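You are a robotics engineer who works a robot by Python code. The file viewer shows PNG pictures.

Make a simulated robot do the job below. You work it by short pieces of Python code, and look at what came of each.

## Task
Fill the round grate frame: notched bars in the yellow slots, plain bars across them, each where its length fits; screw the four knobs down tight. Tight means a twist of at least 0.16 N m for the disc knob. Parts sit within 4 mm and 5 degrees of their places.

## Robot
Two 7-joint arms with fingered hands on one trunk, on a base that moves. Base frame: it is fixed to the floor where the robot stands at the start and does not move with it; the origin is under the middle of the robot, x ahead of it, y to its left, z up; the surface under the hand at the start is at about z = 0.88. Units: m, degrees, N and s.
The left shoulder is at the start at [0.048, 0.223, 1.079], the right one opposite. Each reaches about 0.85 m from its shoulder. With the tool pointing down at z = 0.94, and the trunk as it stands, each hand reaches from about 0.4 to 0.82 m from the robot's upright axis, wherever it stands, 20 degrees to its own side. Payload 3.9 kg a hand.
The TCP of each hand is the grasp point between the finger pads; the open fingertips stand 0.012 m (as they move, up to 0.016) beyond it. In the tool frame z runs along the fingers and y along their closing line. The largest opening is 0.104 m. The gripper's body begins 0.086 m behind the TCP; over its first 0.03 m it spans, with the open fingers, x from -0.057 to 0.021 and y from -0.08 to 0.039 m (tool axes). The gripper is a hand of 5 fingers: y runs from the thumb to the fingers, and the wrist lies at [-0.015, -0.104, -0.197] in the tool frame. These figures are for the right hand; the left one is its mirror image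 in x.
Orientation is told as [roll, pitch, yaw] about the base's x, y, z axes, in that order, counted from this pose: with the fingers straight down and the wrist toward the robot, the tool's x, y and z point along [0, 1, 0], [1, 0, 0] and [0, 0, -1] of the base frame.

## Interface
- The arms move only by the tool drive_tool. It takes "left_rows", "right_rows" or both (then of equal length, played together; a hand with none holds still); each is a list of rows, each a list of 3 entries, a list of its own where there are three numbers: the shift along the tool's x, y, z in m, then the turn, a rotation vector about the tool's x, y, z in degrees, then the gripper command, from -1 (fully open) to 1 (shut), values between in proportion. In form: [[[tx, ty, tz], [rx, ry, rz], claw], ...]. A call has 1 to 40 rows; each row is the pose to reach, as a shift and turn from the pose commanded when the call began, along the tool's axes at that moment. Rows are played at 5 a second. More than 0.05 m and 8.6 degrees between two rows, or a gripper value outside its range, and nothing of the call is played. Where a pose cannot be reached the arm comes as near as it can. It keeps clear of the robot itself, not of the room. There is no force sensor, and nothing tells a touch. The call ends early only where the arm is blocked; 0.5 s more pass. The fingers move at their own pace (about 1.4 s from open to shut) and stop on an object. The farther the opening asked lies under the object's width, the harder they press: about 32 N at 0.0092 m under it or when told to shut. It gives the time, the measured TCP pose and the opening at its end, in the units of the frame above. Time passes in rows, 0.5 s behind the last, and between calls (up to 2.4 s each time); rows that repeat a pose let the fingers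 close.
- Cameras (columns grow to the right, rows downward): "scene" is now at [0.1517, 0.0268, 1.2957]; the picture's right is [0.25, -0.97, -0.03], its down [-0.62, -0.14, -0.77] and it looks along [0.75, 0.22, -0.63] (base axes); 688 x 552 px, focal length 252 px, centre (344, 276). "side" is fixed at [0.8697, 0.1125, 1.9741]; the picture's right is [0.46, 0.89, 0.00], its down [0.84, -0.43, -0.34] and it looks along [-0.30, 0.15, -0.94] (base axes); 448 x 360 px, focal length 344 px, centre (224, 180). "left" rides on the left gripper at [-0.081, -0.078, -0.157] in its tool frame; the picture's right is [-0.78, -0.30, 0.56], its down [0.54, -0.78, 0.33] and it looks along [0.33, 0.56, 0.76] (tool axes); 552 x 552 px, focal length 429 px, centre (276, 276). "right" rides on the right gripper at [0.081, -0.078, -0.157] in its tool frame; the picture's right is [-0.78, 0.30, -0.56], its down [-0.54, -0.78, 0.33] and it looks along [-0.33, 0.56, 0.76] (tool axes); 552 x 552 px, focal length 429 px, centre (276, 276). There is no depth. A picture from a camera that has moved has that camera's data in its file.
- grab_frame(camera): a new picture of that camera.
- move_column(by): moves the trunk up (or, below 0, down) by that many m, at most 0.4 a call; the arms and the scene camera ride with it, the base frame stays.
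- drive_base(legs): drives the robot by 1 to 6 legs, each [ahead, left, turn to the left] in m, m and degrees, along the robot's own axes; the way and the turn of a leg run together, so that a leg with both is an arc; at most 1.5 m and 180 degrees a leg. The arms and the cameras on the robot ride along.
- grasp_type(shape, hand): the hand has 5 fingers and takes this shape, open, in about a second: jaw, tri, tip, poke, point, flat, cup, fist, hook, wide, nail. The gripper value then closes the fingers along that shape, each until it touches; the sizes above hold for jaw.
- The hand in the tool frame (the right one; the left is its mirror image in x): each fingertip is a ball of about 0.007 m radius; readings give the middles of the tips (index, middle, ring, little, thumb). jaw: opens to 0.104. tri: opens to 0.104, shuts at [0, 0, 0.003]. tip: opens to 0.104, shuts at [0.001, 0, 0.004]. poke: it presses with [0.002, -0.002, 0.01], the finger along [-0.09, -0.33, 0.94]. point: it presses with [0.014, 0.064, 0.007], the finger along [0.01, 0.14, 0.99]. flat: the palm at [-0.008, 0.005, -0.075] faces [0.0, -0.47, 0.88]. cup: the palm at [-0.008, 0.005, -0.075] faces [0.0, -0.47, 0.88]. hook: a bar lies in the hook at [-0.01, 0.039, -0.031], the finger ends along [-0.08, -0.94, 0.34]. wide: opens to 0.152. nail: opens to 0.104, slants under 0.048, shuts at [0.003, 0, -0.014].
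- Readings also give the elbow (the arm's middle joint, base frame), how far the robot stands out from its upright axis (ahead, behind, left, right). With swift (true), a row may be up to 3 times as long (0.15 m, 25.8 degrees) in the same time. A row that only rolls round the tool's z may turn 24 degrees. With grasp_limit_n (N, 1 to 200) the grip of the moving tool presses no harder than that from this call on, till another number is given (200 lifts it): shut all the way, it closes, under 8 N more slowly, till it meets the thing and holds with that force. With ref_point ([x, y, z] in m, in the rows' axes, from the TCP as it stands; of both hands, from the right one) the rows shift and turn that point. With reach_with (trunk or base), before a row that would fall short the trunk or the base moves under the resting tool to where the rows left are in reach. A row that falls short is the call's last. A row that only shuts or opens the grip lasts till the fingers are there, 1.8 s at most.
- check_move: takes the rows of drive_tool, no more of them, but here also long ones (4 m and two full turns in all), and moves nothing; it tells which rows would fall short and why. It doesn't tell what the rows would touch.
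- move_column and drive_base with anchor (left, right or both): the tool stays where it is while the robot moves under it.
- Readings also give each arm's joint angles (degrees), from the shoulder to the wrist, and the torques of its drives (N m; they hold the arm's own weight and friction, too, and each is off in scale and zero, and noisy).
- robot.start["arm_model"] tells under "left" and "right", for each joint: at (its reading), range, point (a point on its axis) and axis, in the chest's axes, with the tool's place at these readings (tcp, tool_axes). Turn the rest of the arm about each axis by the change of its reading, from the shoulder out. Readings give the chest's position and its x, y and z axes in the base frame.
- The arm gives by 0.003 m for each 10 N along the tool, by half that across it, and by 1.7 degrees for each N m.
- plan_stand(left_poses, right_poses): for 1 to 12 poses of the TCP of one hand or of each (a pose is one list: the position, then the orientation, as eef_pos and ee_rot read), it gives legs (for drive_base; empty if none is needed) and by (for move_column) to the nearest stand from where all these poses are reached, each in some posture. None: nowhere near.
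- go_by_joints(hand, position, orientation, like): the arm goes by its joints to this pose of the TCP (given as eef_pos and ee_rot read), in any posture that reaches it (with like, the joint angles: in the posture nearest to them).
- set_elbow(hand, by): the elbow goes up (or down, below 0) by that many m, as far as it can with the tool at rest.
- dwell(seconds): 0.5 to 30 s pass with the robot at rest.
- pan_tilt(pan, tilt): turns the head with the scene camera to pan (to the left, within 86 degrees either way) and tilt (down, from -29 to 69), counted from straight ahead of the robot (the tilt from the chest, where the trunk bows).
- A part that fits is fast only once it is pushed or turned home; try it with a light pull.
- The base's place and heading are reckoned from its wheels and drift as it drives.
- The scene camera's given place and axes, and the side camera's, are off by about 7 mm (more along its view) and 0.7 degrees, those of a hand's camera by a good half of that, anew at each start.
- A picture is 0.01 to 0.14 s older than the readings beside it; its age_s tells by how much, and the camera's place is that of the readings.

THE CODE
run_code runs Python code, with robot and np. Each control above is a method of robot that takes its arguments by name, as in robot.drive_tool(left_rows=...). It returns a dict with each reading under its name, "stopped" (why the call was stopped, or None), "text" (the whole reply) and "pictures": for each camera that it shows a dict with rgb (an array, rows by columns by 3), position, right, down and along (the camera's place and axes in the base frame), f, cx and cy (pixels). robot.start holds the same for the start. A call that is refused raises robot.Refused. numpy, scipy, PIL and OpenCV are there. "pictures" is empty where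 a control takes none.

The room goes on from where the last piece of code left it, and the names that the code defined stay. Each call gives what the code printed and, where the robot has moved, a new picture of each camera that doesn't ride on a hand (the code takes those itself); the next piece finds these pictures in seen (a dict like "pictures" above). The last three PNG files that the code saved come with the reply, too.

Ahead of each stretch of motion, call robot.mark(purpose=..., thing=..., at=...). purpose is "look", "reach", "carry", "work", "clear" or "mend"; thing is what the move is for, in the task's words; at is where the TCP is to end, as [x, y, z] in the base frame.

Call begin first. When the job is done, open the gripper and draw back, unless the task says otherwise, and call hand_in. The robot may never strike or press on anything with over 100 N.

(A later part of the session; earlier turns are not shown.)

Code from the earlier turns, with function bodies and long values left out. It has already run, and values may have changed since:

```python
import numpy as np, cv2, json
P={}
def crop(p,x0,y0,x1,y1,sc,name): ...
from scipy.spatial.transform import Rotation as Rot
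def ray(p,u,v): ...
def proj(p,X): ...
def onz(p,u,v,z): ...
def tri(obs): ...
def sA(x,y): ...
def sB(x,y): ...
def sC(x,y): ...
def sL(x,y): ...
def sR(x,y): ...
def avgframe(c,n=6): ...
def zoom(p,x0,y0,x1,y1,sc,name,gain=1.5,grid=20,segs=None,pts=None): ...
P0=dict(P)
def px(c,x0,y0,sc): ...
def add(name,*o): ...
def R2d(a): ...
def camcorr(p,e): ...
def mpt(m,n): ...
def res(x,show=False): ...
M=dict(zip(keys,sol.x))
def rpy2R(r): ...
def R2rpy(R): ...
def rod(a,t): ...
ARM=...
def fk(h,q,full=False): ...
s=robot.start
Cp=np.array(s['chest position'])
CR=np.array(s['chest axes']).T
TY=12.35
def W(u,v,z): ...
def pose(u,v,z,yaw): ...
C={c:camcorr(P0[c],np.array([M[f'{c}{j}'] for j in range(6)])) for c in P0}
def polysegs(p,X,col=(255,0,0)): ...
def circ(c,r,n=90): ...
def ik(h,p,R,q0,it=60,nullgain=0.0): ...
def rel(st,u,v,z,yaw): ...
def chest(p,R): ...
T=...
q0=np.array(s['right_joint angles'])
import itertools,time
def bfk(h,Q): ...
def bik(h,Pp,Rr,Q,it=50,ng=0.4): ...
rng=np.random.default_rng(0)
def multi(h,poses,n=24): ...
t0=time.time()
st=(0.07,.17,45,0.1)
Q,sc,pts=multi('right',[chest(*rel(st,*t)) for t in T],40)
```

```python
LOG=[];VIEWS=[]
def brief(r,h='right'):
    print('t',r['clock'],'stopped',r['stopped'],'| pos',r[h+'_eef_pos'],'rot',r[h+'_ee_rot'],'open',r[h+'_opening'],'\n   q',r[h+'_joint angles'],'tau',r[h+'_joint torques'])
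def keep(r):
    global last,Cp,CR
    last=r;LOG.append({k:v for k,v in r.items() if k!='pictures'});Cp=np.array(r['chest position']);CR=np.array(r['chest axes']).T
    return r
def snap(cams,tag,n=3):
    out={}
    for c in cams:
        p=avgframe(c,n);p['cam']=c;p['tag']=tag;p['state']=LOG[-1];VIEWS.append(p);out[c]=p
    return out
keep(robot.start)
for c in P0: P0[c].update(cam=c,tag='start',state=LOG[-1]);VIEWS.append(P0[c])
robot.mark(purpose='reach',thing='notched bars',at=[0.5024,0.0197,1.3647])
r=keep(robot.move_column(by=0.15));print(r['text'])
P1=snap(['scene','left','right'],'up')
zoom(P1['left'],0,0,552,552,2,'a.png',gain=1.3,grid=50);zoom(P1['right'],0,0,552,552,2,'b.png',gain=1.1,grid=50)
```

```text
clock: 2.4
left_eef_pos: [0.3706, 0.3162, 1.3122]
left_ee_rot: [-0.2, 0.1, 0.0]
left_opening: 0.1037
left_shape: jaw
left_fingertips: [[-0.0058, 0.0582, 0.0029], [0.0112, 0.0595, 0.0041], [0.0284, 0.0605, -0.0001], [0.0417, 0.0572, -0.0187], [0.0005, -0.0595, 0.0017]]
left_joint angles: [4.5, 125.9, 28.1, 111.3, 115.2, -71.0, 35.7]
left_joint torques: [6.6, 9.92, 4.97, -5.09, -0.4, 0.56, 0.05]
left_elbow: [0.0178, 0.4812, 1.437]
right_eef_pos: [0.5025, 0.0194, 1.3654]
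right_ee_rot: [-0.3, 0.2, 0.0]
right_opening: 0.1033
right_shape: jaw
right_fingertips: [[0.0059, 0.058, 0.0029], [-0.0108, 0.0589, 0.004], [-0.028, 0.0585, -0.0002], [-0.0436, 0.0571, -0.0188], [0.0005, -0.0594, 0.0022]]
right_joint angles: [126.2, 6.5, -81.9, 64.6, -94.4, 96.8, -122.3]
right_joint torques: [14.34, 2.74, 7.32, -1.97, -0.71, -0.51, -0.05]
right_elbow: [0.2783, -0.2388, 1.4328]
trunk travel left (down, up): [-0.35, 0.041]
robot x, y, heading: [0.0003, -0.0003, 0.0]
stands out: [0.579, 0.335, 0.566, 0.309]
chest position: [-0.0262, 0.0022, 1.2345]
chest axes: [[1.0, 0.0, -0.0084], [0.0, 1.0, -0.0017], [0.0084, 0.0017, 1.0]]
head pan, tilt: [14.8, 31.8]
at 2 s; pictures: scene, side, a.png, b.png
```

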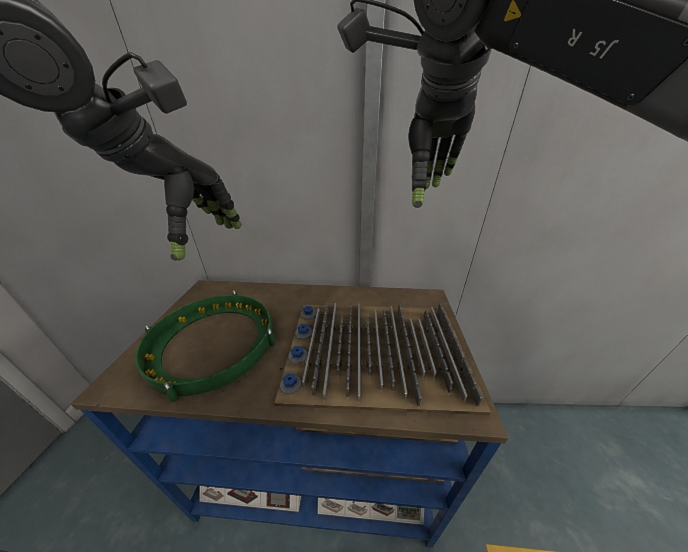

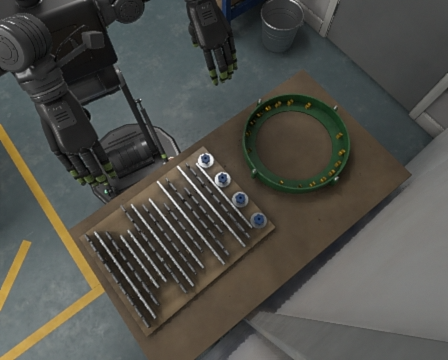

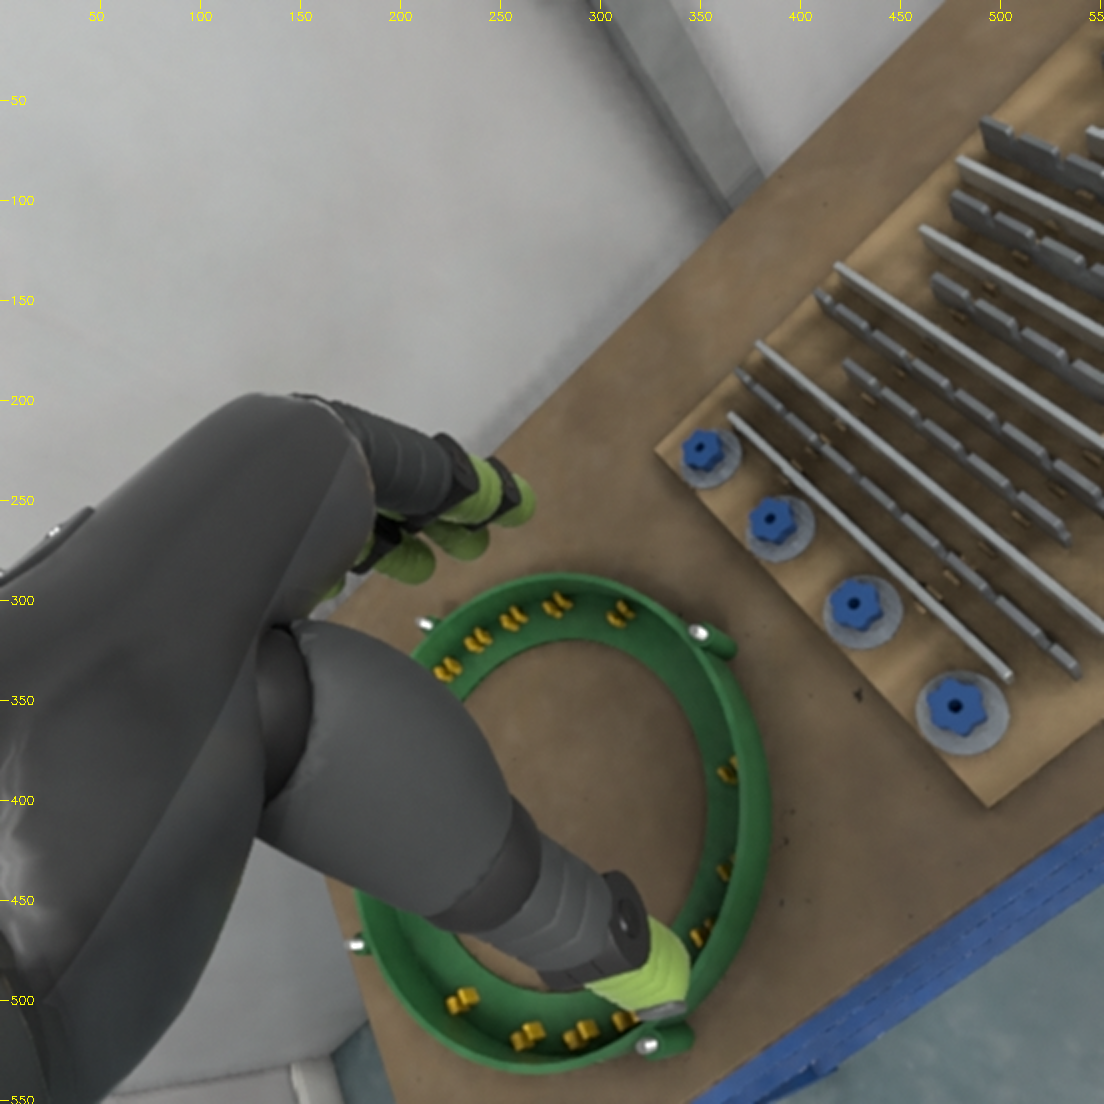

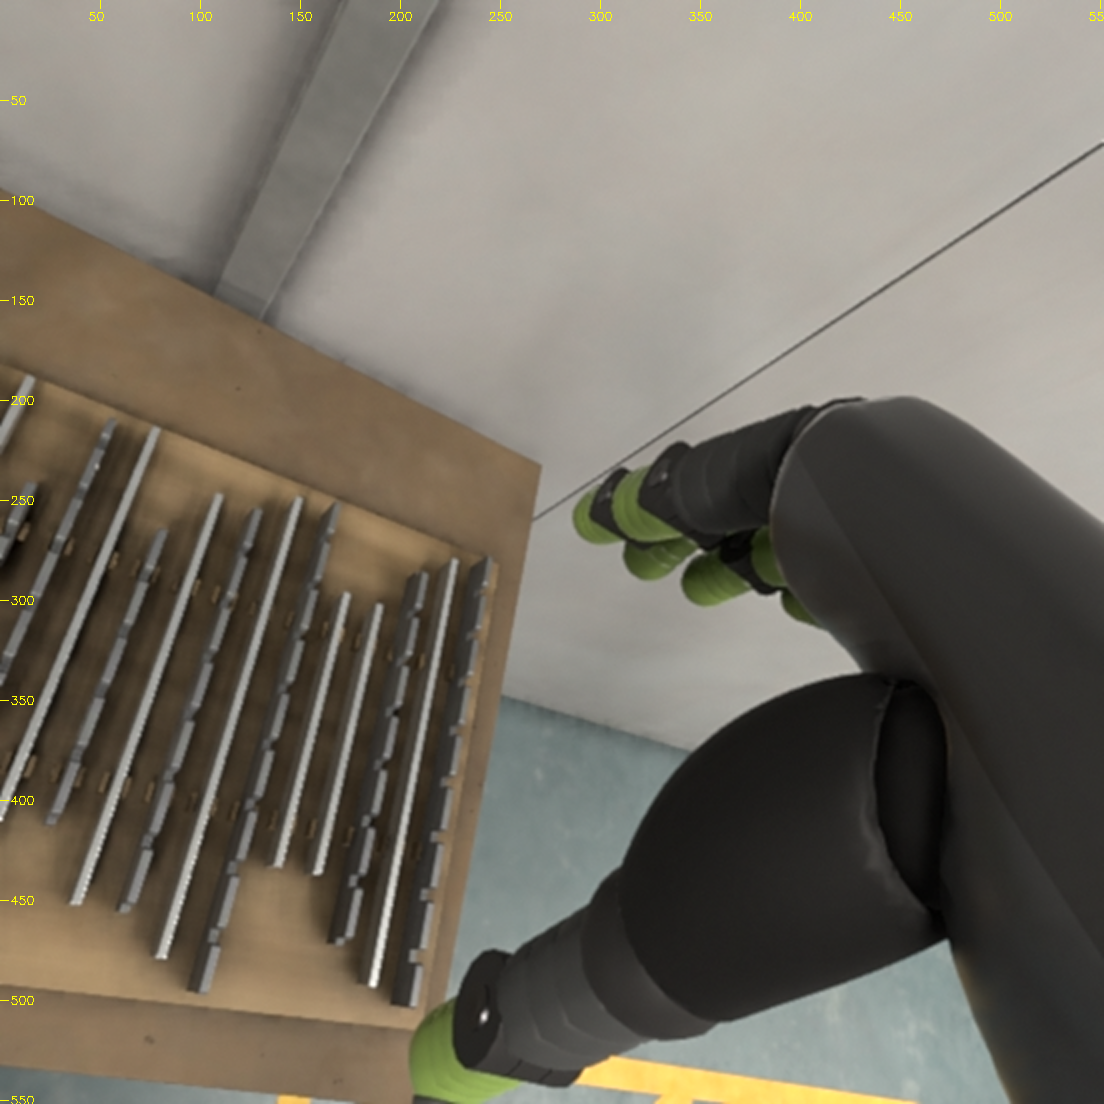

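```python
def famB(st,TT,n=16):
    poses=[chest(*rel(st,*t)) for t in TT];m=len(poses)
    Pp=np.repeat([p for p,R in poses],n,0);Rr=np.repeat([R for p,R in poses],n,0)
    Q0=np.array([80,70,-85,85,95,-65,0])+rng.normal(size=(m*n,7))*[20,30,15,15,25,15,60]
    Q,e,mg,pts=bik('right',Pp,Rr,Q0)
    ok=(Q[:,5]<0)&(Q[:,4]>0)
    sc=np.where(e<.002,mg.min(1),-e*1000)-1000*(~ok);sc=sc.reshape(m,n);j=sc.argmax(1)
    return Q.reshape(m,n,7)[np.arange(m),j],sc.max(1)
for us,vs,hd in itertools.product([.07,.09],[.14,.18,.22],[35,42,50]):
    st=(us,vs,hd,0);Q,sc=famB(st,T);print(st,sc.astype(int),int(sc.min()),'min elbow',Q[:,3].min().round())
st=(.08,.18,43,0)
for nm,(u,v) in dict(N=(.428,.445),R=(.614,.259),F=(.8,.445),L=(.614,.631)).items():
    yw=np.arange(-45,196,15);Q,sc=famB(st,[(u,v,.95,y) for y in yw]);print(nm,dict(zip(yw.tolist(),sc.astype(int).tolist())))
```

```text
(0.07, 0.14, 35, 0) [ 26  27  43  60 -46 -34  44  24  25 -18 -11] -46 min elbow 3.0
(0.07, 0.14, 42, 0) [ 31  25  38  53 -21  -9  52  24  25  23  31] -21 min elbow 6.0
(0.07, 0.14, 50, 0) [19 17 33 45 28 36 49 23 23 44 39] 17 min elbow 30.0
(0.07, 0.18, 35, 0) [ 24  22  42  55 -18  -3  52  24  25  24  30] -18 min elbow 4.0
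(0.07, 0.18, 42, 0) [27 20 37 48 27 34 52 23 24 43 41] 20 min elbow 30.0
(0.07, 0.18, 50, 0) [22 19 33 41 47 50 44 22 22 43 38] 19 min elbow 50.0
(0.07, 0.22, 35, 0) [14 16 42 51 27 30 52 24 25 39 41] 14 min elbow 32.0
(0.07, 0.22, 42, 0) [19 15 38 44 42 44 45 24 24 45 40] 15 min elbow 39.0
(0.07, 0.22, 50, 0) [16 12 34 38 56 59 37 20 21 42 37] 12 min elbow 35.0
(0.09, 0.14, 35, 0) [ 29  28  38  55 -34 -22  44  23  23  -5  15] -34 min elbow 6.0
(0.09, 0.14, 42, 0) [27 24 33 48 -7 19 50 23 24 34 37] -7 min elbow 14.0
(0.09, 0.14, 50, 0) [16 13 28 41 37 42 48 22 23 43 36] 13 min elbow 39.0
(0.09, 0.18, 35, 0) [28 23 37 50  5 20 52 24 25 31 33] 5 min elbow 7.0
(0.09, 0.18, 42, 0) [28 22 33 43 33 36 48 23 24 43 39] 22 min elbow 40.0
(0.09, 0.18, 50, 0) [18 16 28 37 49 51 40 21 22 41 37] 16 min elbow 56.0
(0.09, 0.22, 35, 0) [21 18 37 46 30 33 48 23 25 41 40] 18 min elbow 41.0
(0.09, 0.22, 42, 0) [21 16 33 40 43 46 41 21 23 41 38] 16 min elbow 47.0
(0.09, 0.22, 50, 0) [19 14 29 34 57 59 34 19 21 39 36] 14 min elbow 43.0
N {-45: 5, -30: 13, -15: 20, 0: 22, 15: 25, 30: 28, 45: 27, 60: 27, 75: 28, 90: 31, 105: 36, 120: 42, 135: 49, 150: 49, 165: 41, 180: 32, 195: 25}
R {-45: 16, -30: 18, -15: 21, 0: 25, 15: 23, 30: 23, 45: 24, 60: 28, 75: 33, 90: 39, 105: 46, 120: 50, 135: 43, 150: 33, 165: 25, 180: 20, 195: 15}
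F {-45: -43, -30: -22, -15: 5, 0: 31, 15: 39, 30: 41, 45: 38, 60: 29, 75: -5, 90: -30, 105: -51, 120: -73, 135: -88, 150: -119, 165: -123, 180: -143, 195: -145}
L {-45: -83, -30: -62, -15: -42, 0: -20, 15: 5, 30: 18, 45: 24, 60: 26, 75: 24, 90: -11, 105: -32, 120: -51, 135: -74, 150: -97, 165: -117, 180: -138, 195: -151}
at 2 s; pictures: none, as the robot has not moved
```

```python
def arc_leg(dx,dy,dth):
    th=np.radians(dth)
    V=np.eye(2) if abs(th)<1e-4 else np.array([[np.sin(th),-(1-np.cos(th))],[1-np.cos(th),np.sin(th)]])/th
    a,l=np.linalg.solve(V,[dx,dy]);return [float(a),float(l),float(dth)]
g=W(.085,.185,0);leg=arc_leg(g[0],g[1],TY+43);print(g,leg)
robot.mark(purpose='reach',thing='notched bars',at=list(map(float,g+R2d(TY+43)@[0.5025,0.0194,1.365])))
r=keep(robot.drive_base(legs=[leg]));print(r['text'])
robot.mark(purpose='look',thing='round grate frame and bars',at=r['right_eef_pos'])
r=keep(robot.pan_tilt(pan=-35,tilt=48));print(r['head pan, tilt'])
P2=snap(['scene','side','left','right'],'stand')
zoom(P2['right'],0,0,552,552,2,'b.png',gain=1.1,grid=50)
```

```text
[0.0435 0.1989 0.    ] [0.1361028806063886, 0.16219038554519274, 55.35]
clock: 5.8
left_eef_pos: [0.0087, 0.6833, 1.3119]
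left_ee_rot: [-0.2, 0.2, 53.4]
left_opening: 0.1037
left_shape: jaw
left_fingertips: [[-0.0058, 0.0582, 0.0029], [0.0112, 0.0595, 0.0041], [0.0284, 0.0605, -0.0001], [0.0417, 0.0572, -0.0187], [0.0005, -0.0595, 0.0017]]
left_joint angles: [4.6, 125.8, 28.1, 111.3, 115.2, -71.1, 35.7]
left_joint torques: [5.72, 9.84, 4.87, -4.87, -0.37, 0.65, 0.09]
left_elbow: [-0.3355, 0.495, 1.4363]
right_eef_pos: [0.3258, 0.6124, 1.3643]
right_ee_rot: [-0.2, 0.3, 53.4]
right_opening: 0.1033
right_shape: jaw
right_fingertips: [[0.0059, 0.058, 0.0029], [-0.0108, 0.0589, 0.004], [-0.028, 0.0585, -0.0002], [-0.0436, 0.0571, -0.0188], [0.0005, -0.0594, 0.0022]]
right_joint angles: [126.3, 6.4, -81.8, 64.6, -94.4, 96.9, -122.3]
right_joint torques: [14.61, 4.36, 6.98, -1.61, -0.77, -0.54, -0.02]
right_elbow: [0.4007, 0.2756, 1.4297]
trunk travel left (down, up): [-0.349, 0.042]
robot x, y, heading: [0.0408, 0.1934, 53.6]
stands out: [0.578, 0.335, 0.567, 0.308]
chest position: [0.0235, 0.1759, 1.2355]
chest axes: [[0.5967, 0.8024, -0.0083], [-0.8025, 0.5967, -0.0022], [0.0032, 0.008, 1.0]]
head pan, tilt: [14.8, 31.8]
[-35.0, 48.0]
at 7 s; pictures: scene, side, b.png
```

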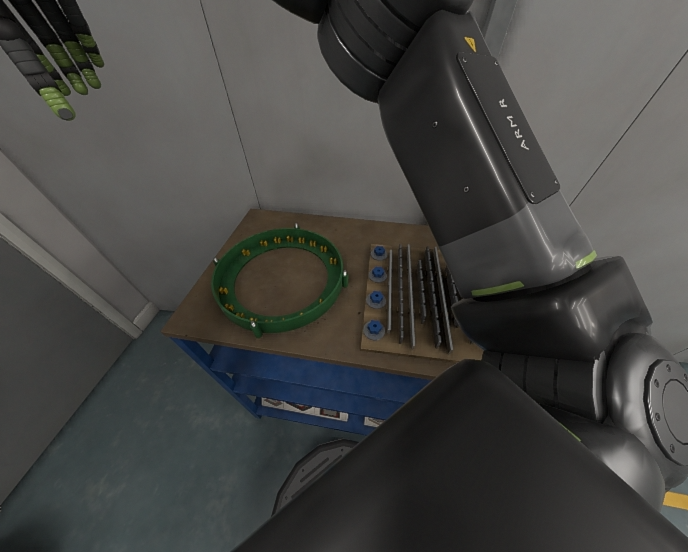

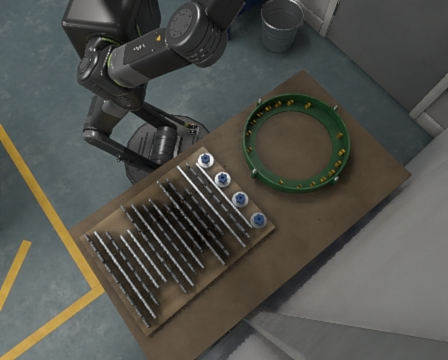

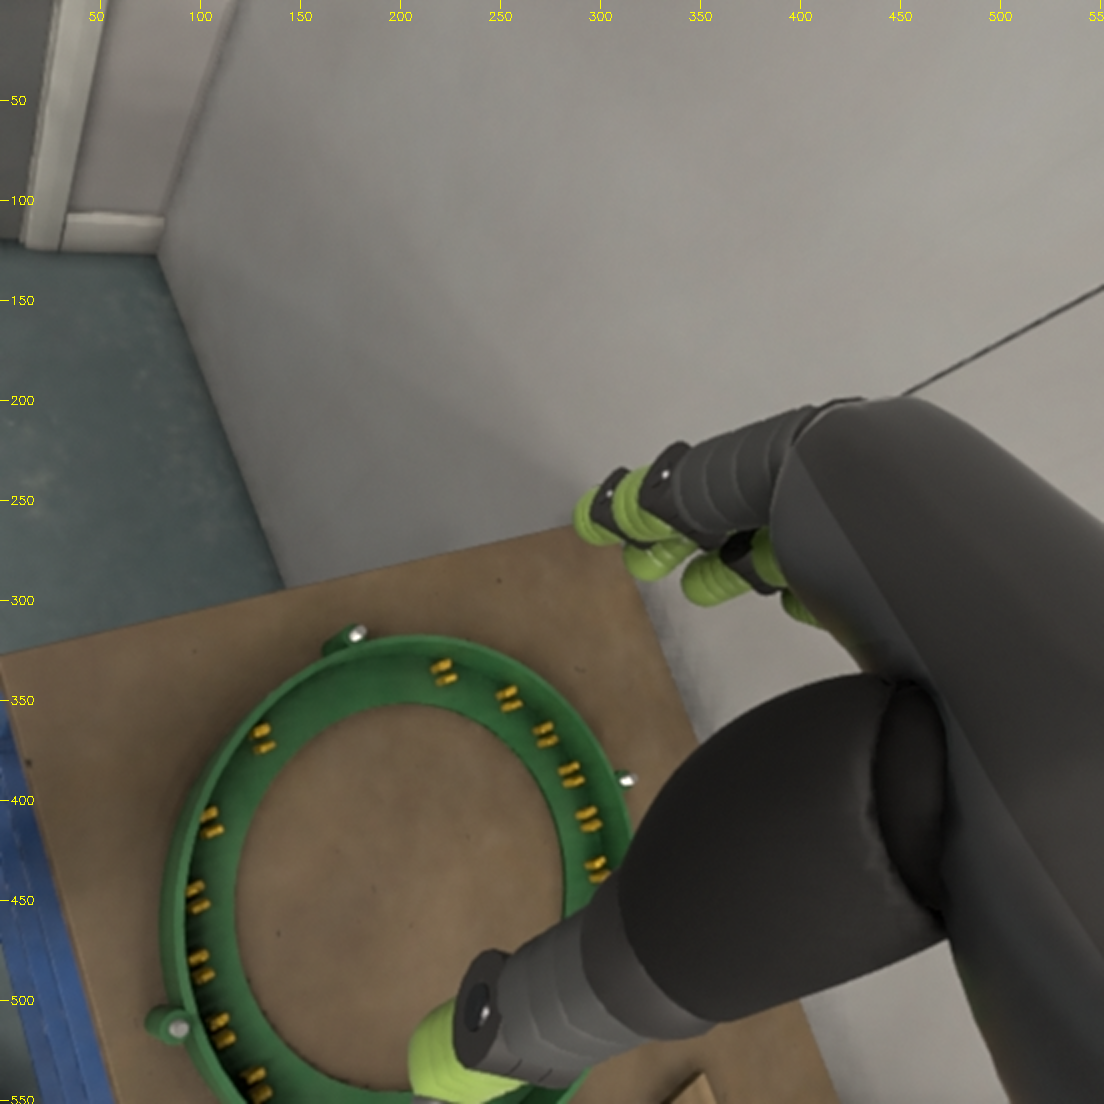

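```python
def wpose(u,v,z,yaw): return W(u,v,z),rpy2R([0,0,TY+yaw])
def famBw(poses,n=16):
    poses=[chest(*x) for x in poses];m=len(poses)
    Pp=np.repeat([p for p,R in poses],n,0);Rr=np.repeat([R for p,R in poses],n,0)
    Q0=np.array([80,70,-85,85,95,-65,0])+rng.normal(size=(m*n,7))*[20,30,15,15,25,15,60]
    Q,e,mg,pts=bik('right',Pp,Rr,Q0)
    ok=(Q[:,5]<0)&(Q[:,4]>0)
    sc=np.where(e<.002,mg.min(1),-e*1000)-1000*(~ok);sc=sc.reshape(m,n);j=sc.argmax(1)
    return Q.reshape(m,n,7)[np.arange(m),j],sc.max(1)
TT=[(.607,-.032,1.08,90),(.607,-.032,.92,90),(.607,-.28,.92,90),(.607,-.28,1.0,90),(.607,.133,.92,90),(.614,.305,.92,90),(.614,.585,.92,90),(.614,.585,1.0,90),(.474,.445,.93,0),(.754,.445,.93,0)]
Q,sc=famBw([wpose(*t) for t in TT])
for t,q,c in zip(TT,Q,sc):print(t,q.round(),c.round())
qa=np.array(last['right_joint angles']);qb=Q[0]
pa,pb=[Cp+CR@fk('right',q)[0] for q in(qa,qb)]
for f in np.linspace(0,1,11):
    p,R,pts,_=fk('right',qa+(qb-qa)*f,True);p=Cp+CR@p;d=(pb-pa)/np.linalg.norm(pb-pa)
    print(round(f,1),R2d(-TY)@p,'off',round(np.linalg.norm(np.cross(p-pa,d)),3),'z axis',(CR@R)[:,2],'wrist',R2d(-TY)@(Cp+CR@pts[5]),'elbow',R2d(-TY)@(Cp+CR@pts[3]))
```

```text
(0.607, -0.032, 1.08, 90) [ 94. 113. -85. 105. 122. -78. -58.] 34.0
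(0.607, -0.032, 0.92, 90) [  87.  109. -109.  101.  126.  -52.  -77.] 38.0
(0.607, -0.28, 0.92, 90) [ 103.  115. -117.   58.  130.  -86. -112.] 29.0
(0.607, -0.28, 1.0, 90) [  87.  117.  -98.   62.  132.  -92. -107.] 23.0
(0.607, 0.133, 0.92, 90) [ 44.  89. -66. 108. 109. -39. -45.] 36.0
(0.614, 0.305, 0.92, 90) [ 47.  57. -52.  98.  80. -57. -20.] 46.0
(0.614, 0.585, 0.92, 90) [ 77.   8. -83.  34.  97. -49. -31.] 31.0
(0.614, 0.585, 1.0, 90) [ 84.  11. -83.  41.  95. -55. -24.] 34.0
(0.474, 0.445, 0.93, 0) [  93.   13. -113.   99.   60.  -91.  132.] 24.0
(0.754, 0.445, 0.93, 0) [ 80.  20. -90.  49.  48. -71.  80.] 43.0
0.0 [0.4485 0.5247 1.3667] off 0.0 z axis [-0.0004 -0.0023 -1.    ] wrist [0.3798 0.4453 1.5642] elbow [0.4484 0.1822 1.4301]
0.1 [0.4257 0.5335 1.3713] off 0.02 z axis [-0.5059  0.1096 -0.8556] wrist [0.4585 0.4052 1.5516] elbow [0.4902 0.139  1.4101]
0.2 [0.4231 0.525  1.4253] off 0.055 z axis [-0.8778  0.2225 -0.4242] wrist [0.5283 0.3571 1.5293] elbow [0.5221 0.0907 1.3849]
0.3 [0.4734 0.4948 1.5024] off 0.138 z axis [-0.9249  0.3419  0.1665] wrist [0.5871 0.3021 1.4996] elbow [0.5426 0.0385 1.3567]
0.4 [0.581  0.4382 1.5578] off 0.247 z axis [-0.5899  0.4392  0.6777] wrist [0.6331 0.2415 1.4649] elbow [ 0.5507 -0.0158  1.3276]
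0.5 [0.7169 0.3552 1.5526] off 0.344 z axis [0.0025 0.4692 0.8831] wrist [0.6653 0.177  1.4276] elbow [ 0.5462 -0.0706  1.2996]
0.6 [0.8323 0.254  1.4747] off 0.393 z axis [0.5989 0.4065 0.69  ] wrist [0.6831 0.1104 1.3901] elbow [ 0.5292 -0.1239  1.2746]
0.7 [0.8827 0.1512 1.3455] off 0.37 z axis [0.9438 0.2723 0.1873] wrist [0.6867 0.0437 1.3546] elbow [ 0.5007 -0.1736  1.2543]
0.8 [0.8492 0.0647 1.2091] off 0.279 z axis [ 0.906   0.1267 -0.404 ] wrist [ 0.6768 -0.021   1.3231] elbow [ 0.4618 -0.2177  1.2398]
0.9 [0.7454 0.0047 1.1116] off 0.146 z axis [ 0.5317  0.0299 -0.8465] wrist [ 0.6547 -0.0817  1.2969] elbow [ 0.4143 -0.2545  1.232 ]
1.0 [ 0.607 -0.032  1.08 ] off 0.0 z axis [ 0. -0. -1.] wrist [ 0.6221 -0.1364  1.2772] elbow [ 0.3603 -0.2822  1.2312]
at 7 s; pictures: none, as the robot has not moved
```

```python
p,R=wpose(.607,-.032,1.08,90)
robot.mark(purpose='reach',thing='short notched bar',at=list(map(float,W(.607,-.032,.915))))
r=keep(robot.grasp_type(shape='tri',hand='right'));print(r['right_fingertips'],r['right_opening'])
try:
    r=keep(robot.go_by_joints(hand='right',position=list(map(float,p)),orientation=[0,0,TY+90],like=[94,113,-85,105,122,-78,-58]));brief(r)
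    CMD=(p,R)
    P3=snap(['scene','side','right'],'over6')
    zoom(P3['right'],0,0,552,552,2,'b.png',gain=1.1,grid=50)
except robot.Refused as e: print('refused',e)
```

```text
[[0.0079, 0.0579, 0.0032], [-0.0086, 0.0587, 0.0039], [-0.0254, -0.0072, -0.0493], [-0.0374, -0.0097, -0.0556], [0.0005, -0.0594, 0.0022]] 0.1021
t 14.7 stopped None | pos [0.5998, 0.0984, 1.0805] rot [0.1, 0.2, 102.5] open 0.1021 
   q [91.3, 112.6, -83.0, 104.7, 122.6, -77.5, -58.2] tau [2.47, -0.06, 9.81, -0.02, 0.44, 0.35, 0.08]
at 15 s; pictures: scene, side, b.png
```

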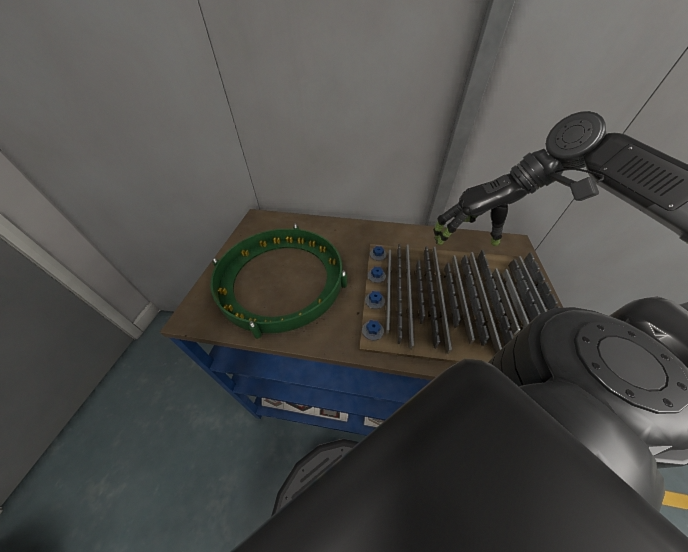

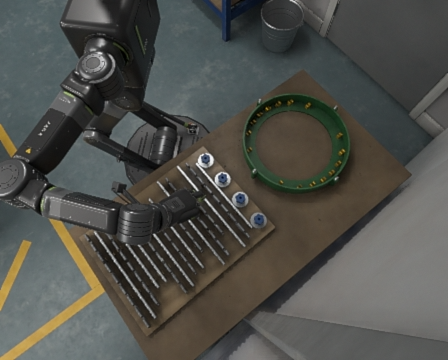

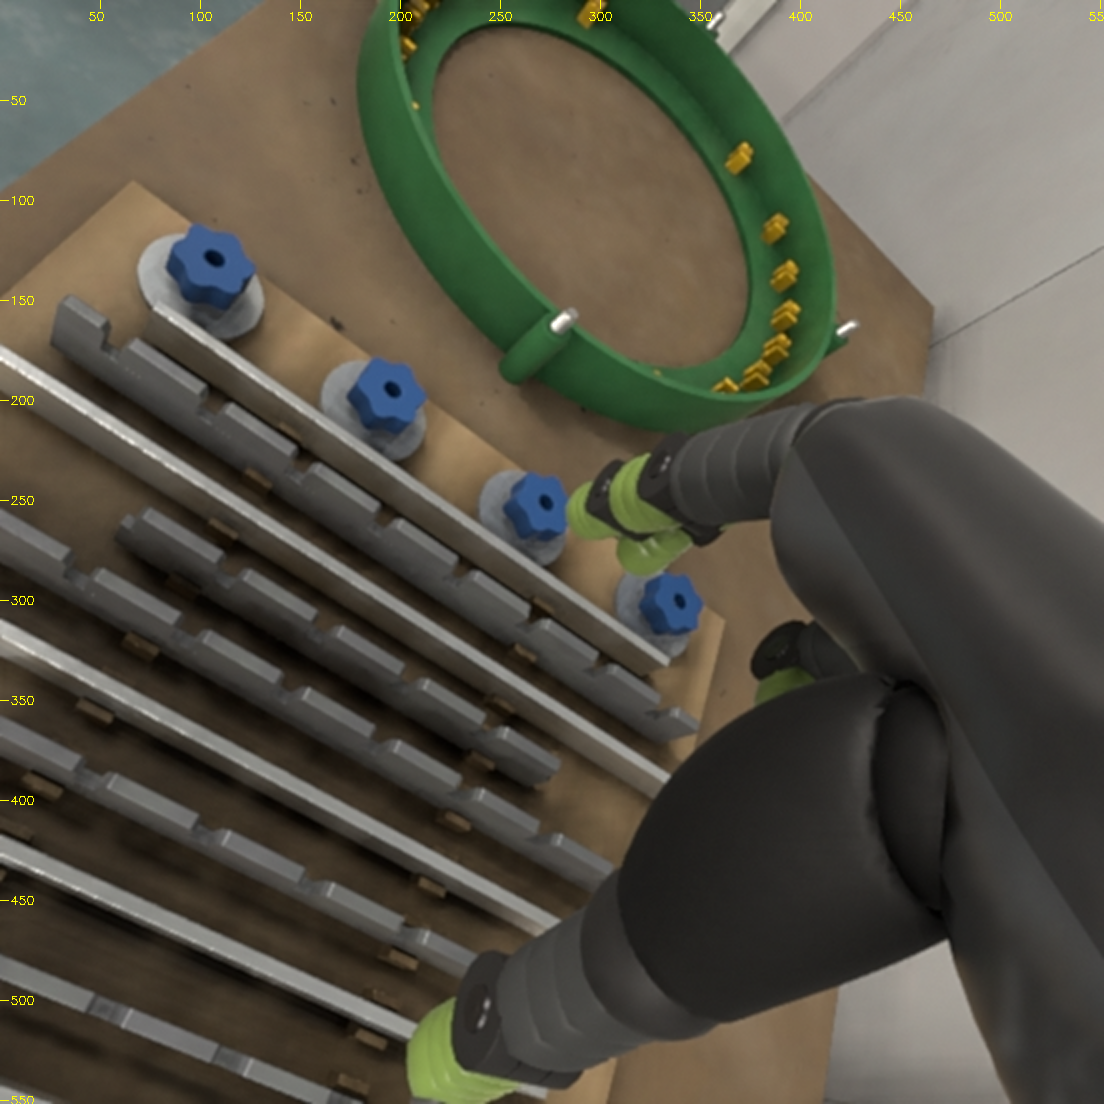

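```python
zoom(P3['right'],0,90,220,300,6,'a.png',gain=1.6,grid=20)
zoom(P3['right'],230,50,440,230,6,'b.png',gain=1.6,grid=20)
zoom(P2['right'],60,300,330,552,5,'c.png',gain=1.6,grid=20)
print(last['robot x, y, heading'],last['chest position'],last['chest axes'])
for v in VIEWS:
    if v['cam'] in('left','right'):
        h=v['cam'];R=rpy2R(v['state'][h+'_ee_rot']);print(h,R.T@(v['position']-v['state'][h+'_eef_pos']),R.T@v['right'],R.T@v['along'])
```

```text
[0.0408, 0.1934, 53.6] [0.0254, 0.1721, 1.2358] [[0.5967, 0.8024, -0.006], [-0.8024, 0.5967, 0.0008], [0.0042, 0.0043, 1.0]]
left [-0.0813 -0.0791 -0.1566] [-0.7761 -0.2958  0.5571] [0.3339 0.5566 0.7607]
right [ 0.0817 -0.0781 -0.158 ] [-0.7755  0.2975 -0.5568] [-0.333   0.5566  0.7611]
left [-0.0801 -0.0777 -0.1561] [-0.7752 -0.2985  0.5569] [0.3351 0.5529 0.7628]
right [ 0.0833 -0.0774 -0.1552] [-0.7776  0.2954 -0.5551] [-0.3331  0.5552  0.762 ]
left [-0.08   -0.0779 -0.1565] [-0.7769 -0.2954  0.556 ] [0.3332 0.5565 0.7612]
right [ 0.0811 -0.0779 -0.1563] [-0.7768  0.2943 -0.5567] [-0.3343  0.5565  0.7606]
right [ 0.0821 -0.0785 -0.156 ] [-0.7767  0.2944 -0.5568] [-0.3351  0.5552  0.7611]
at 15 s; pictures: a.png, b.png, c.png
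```

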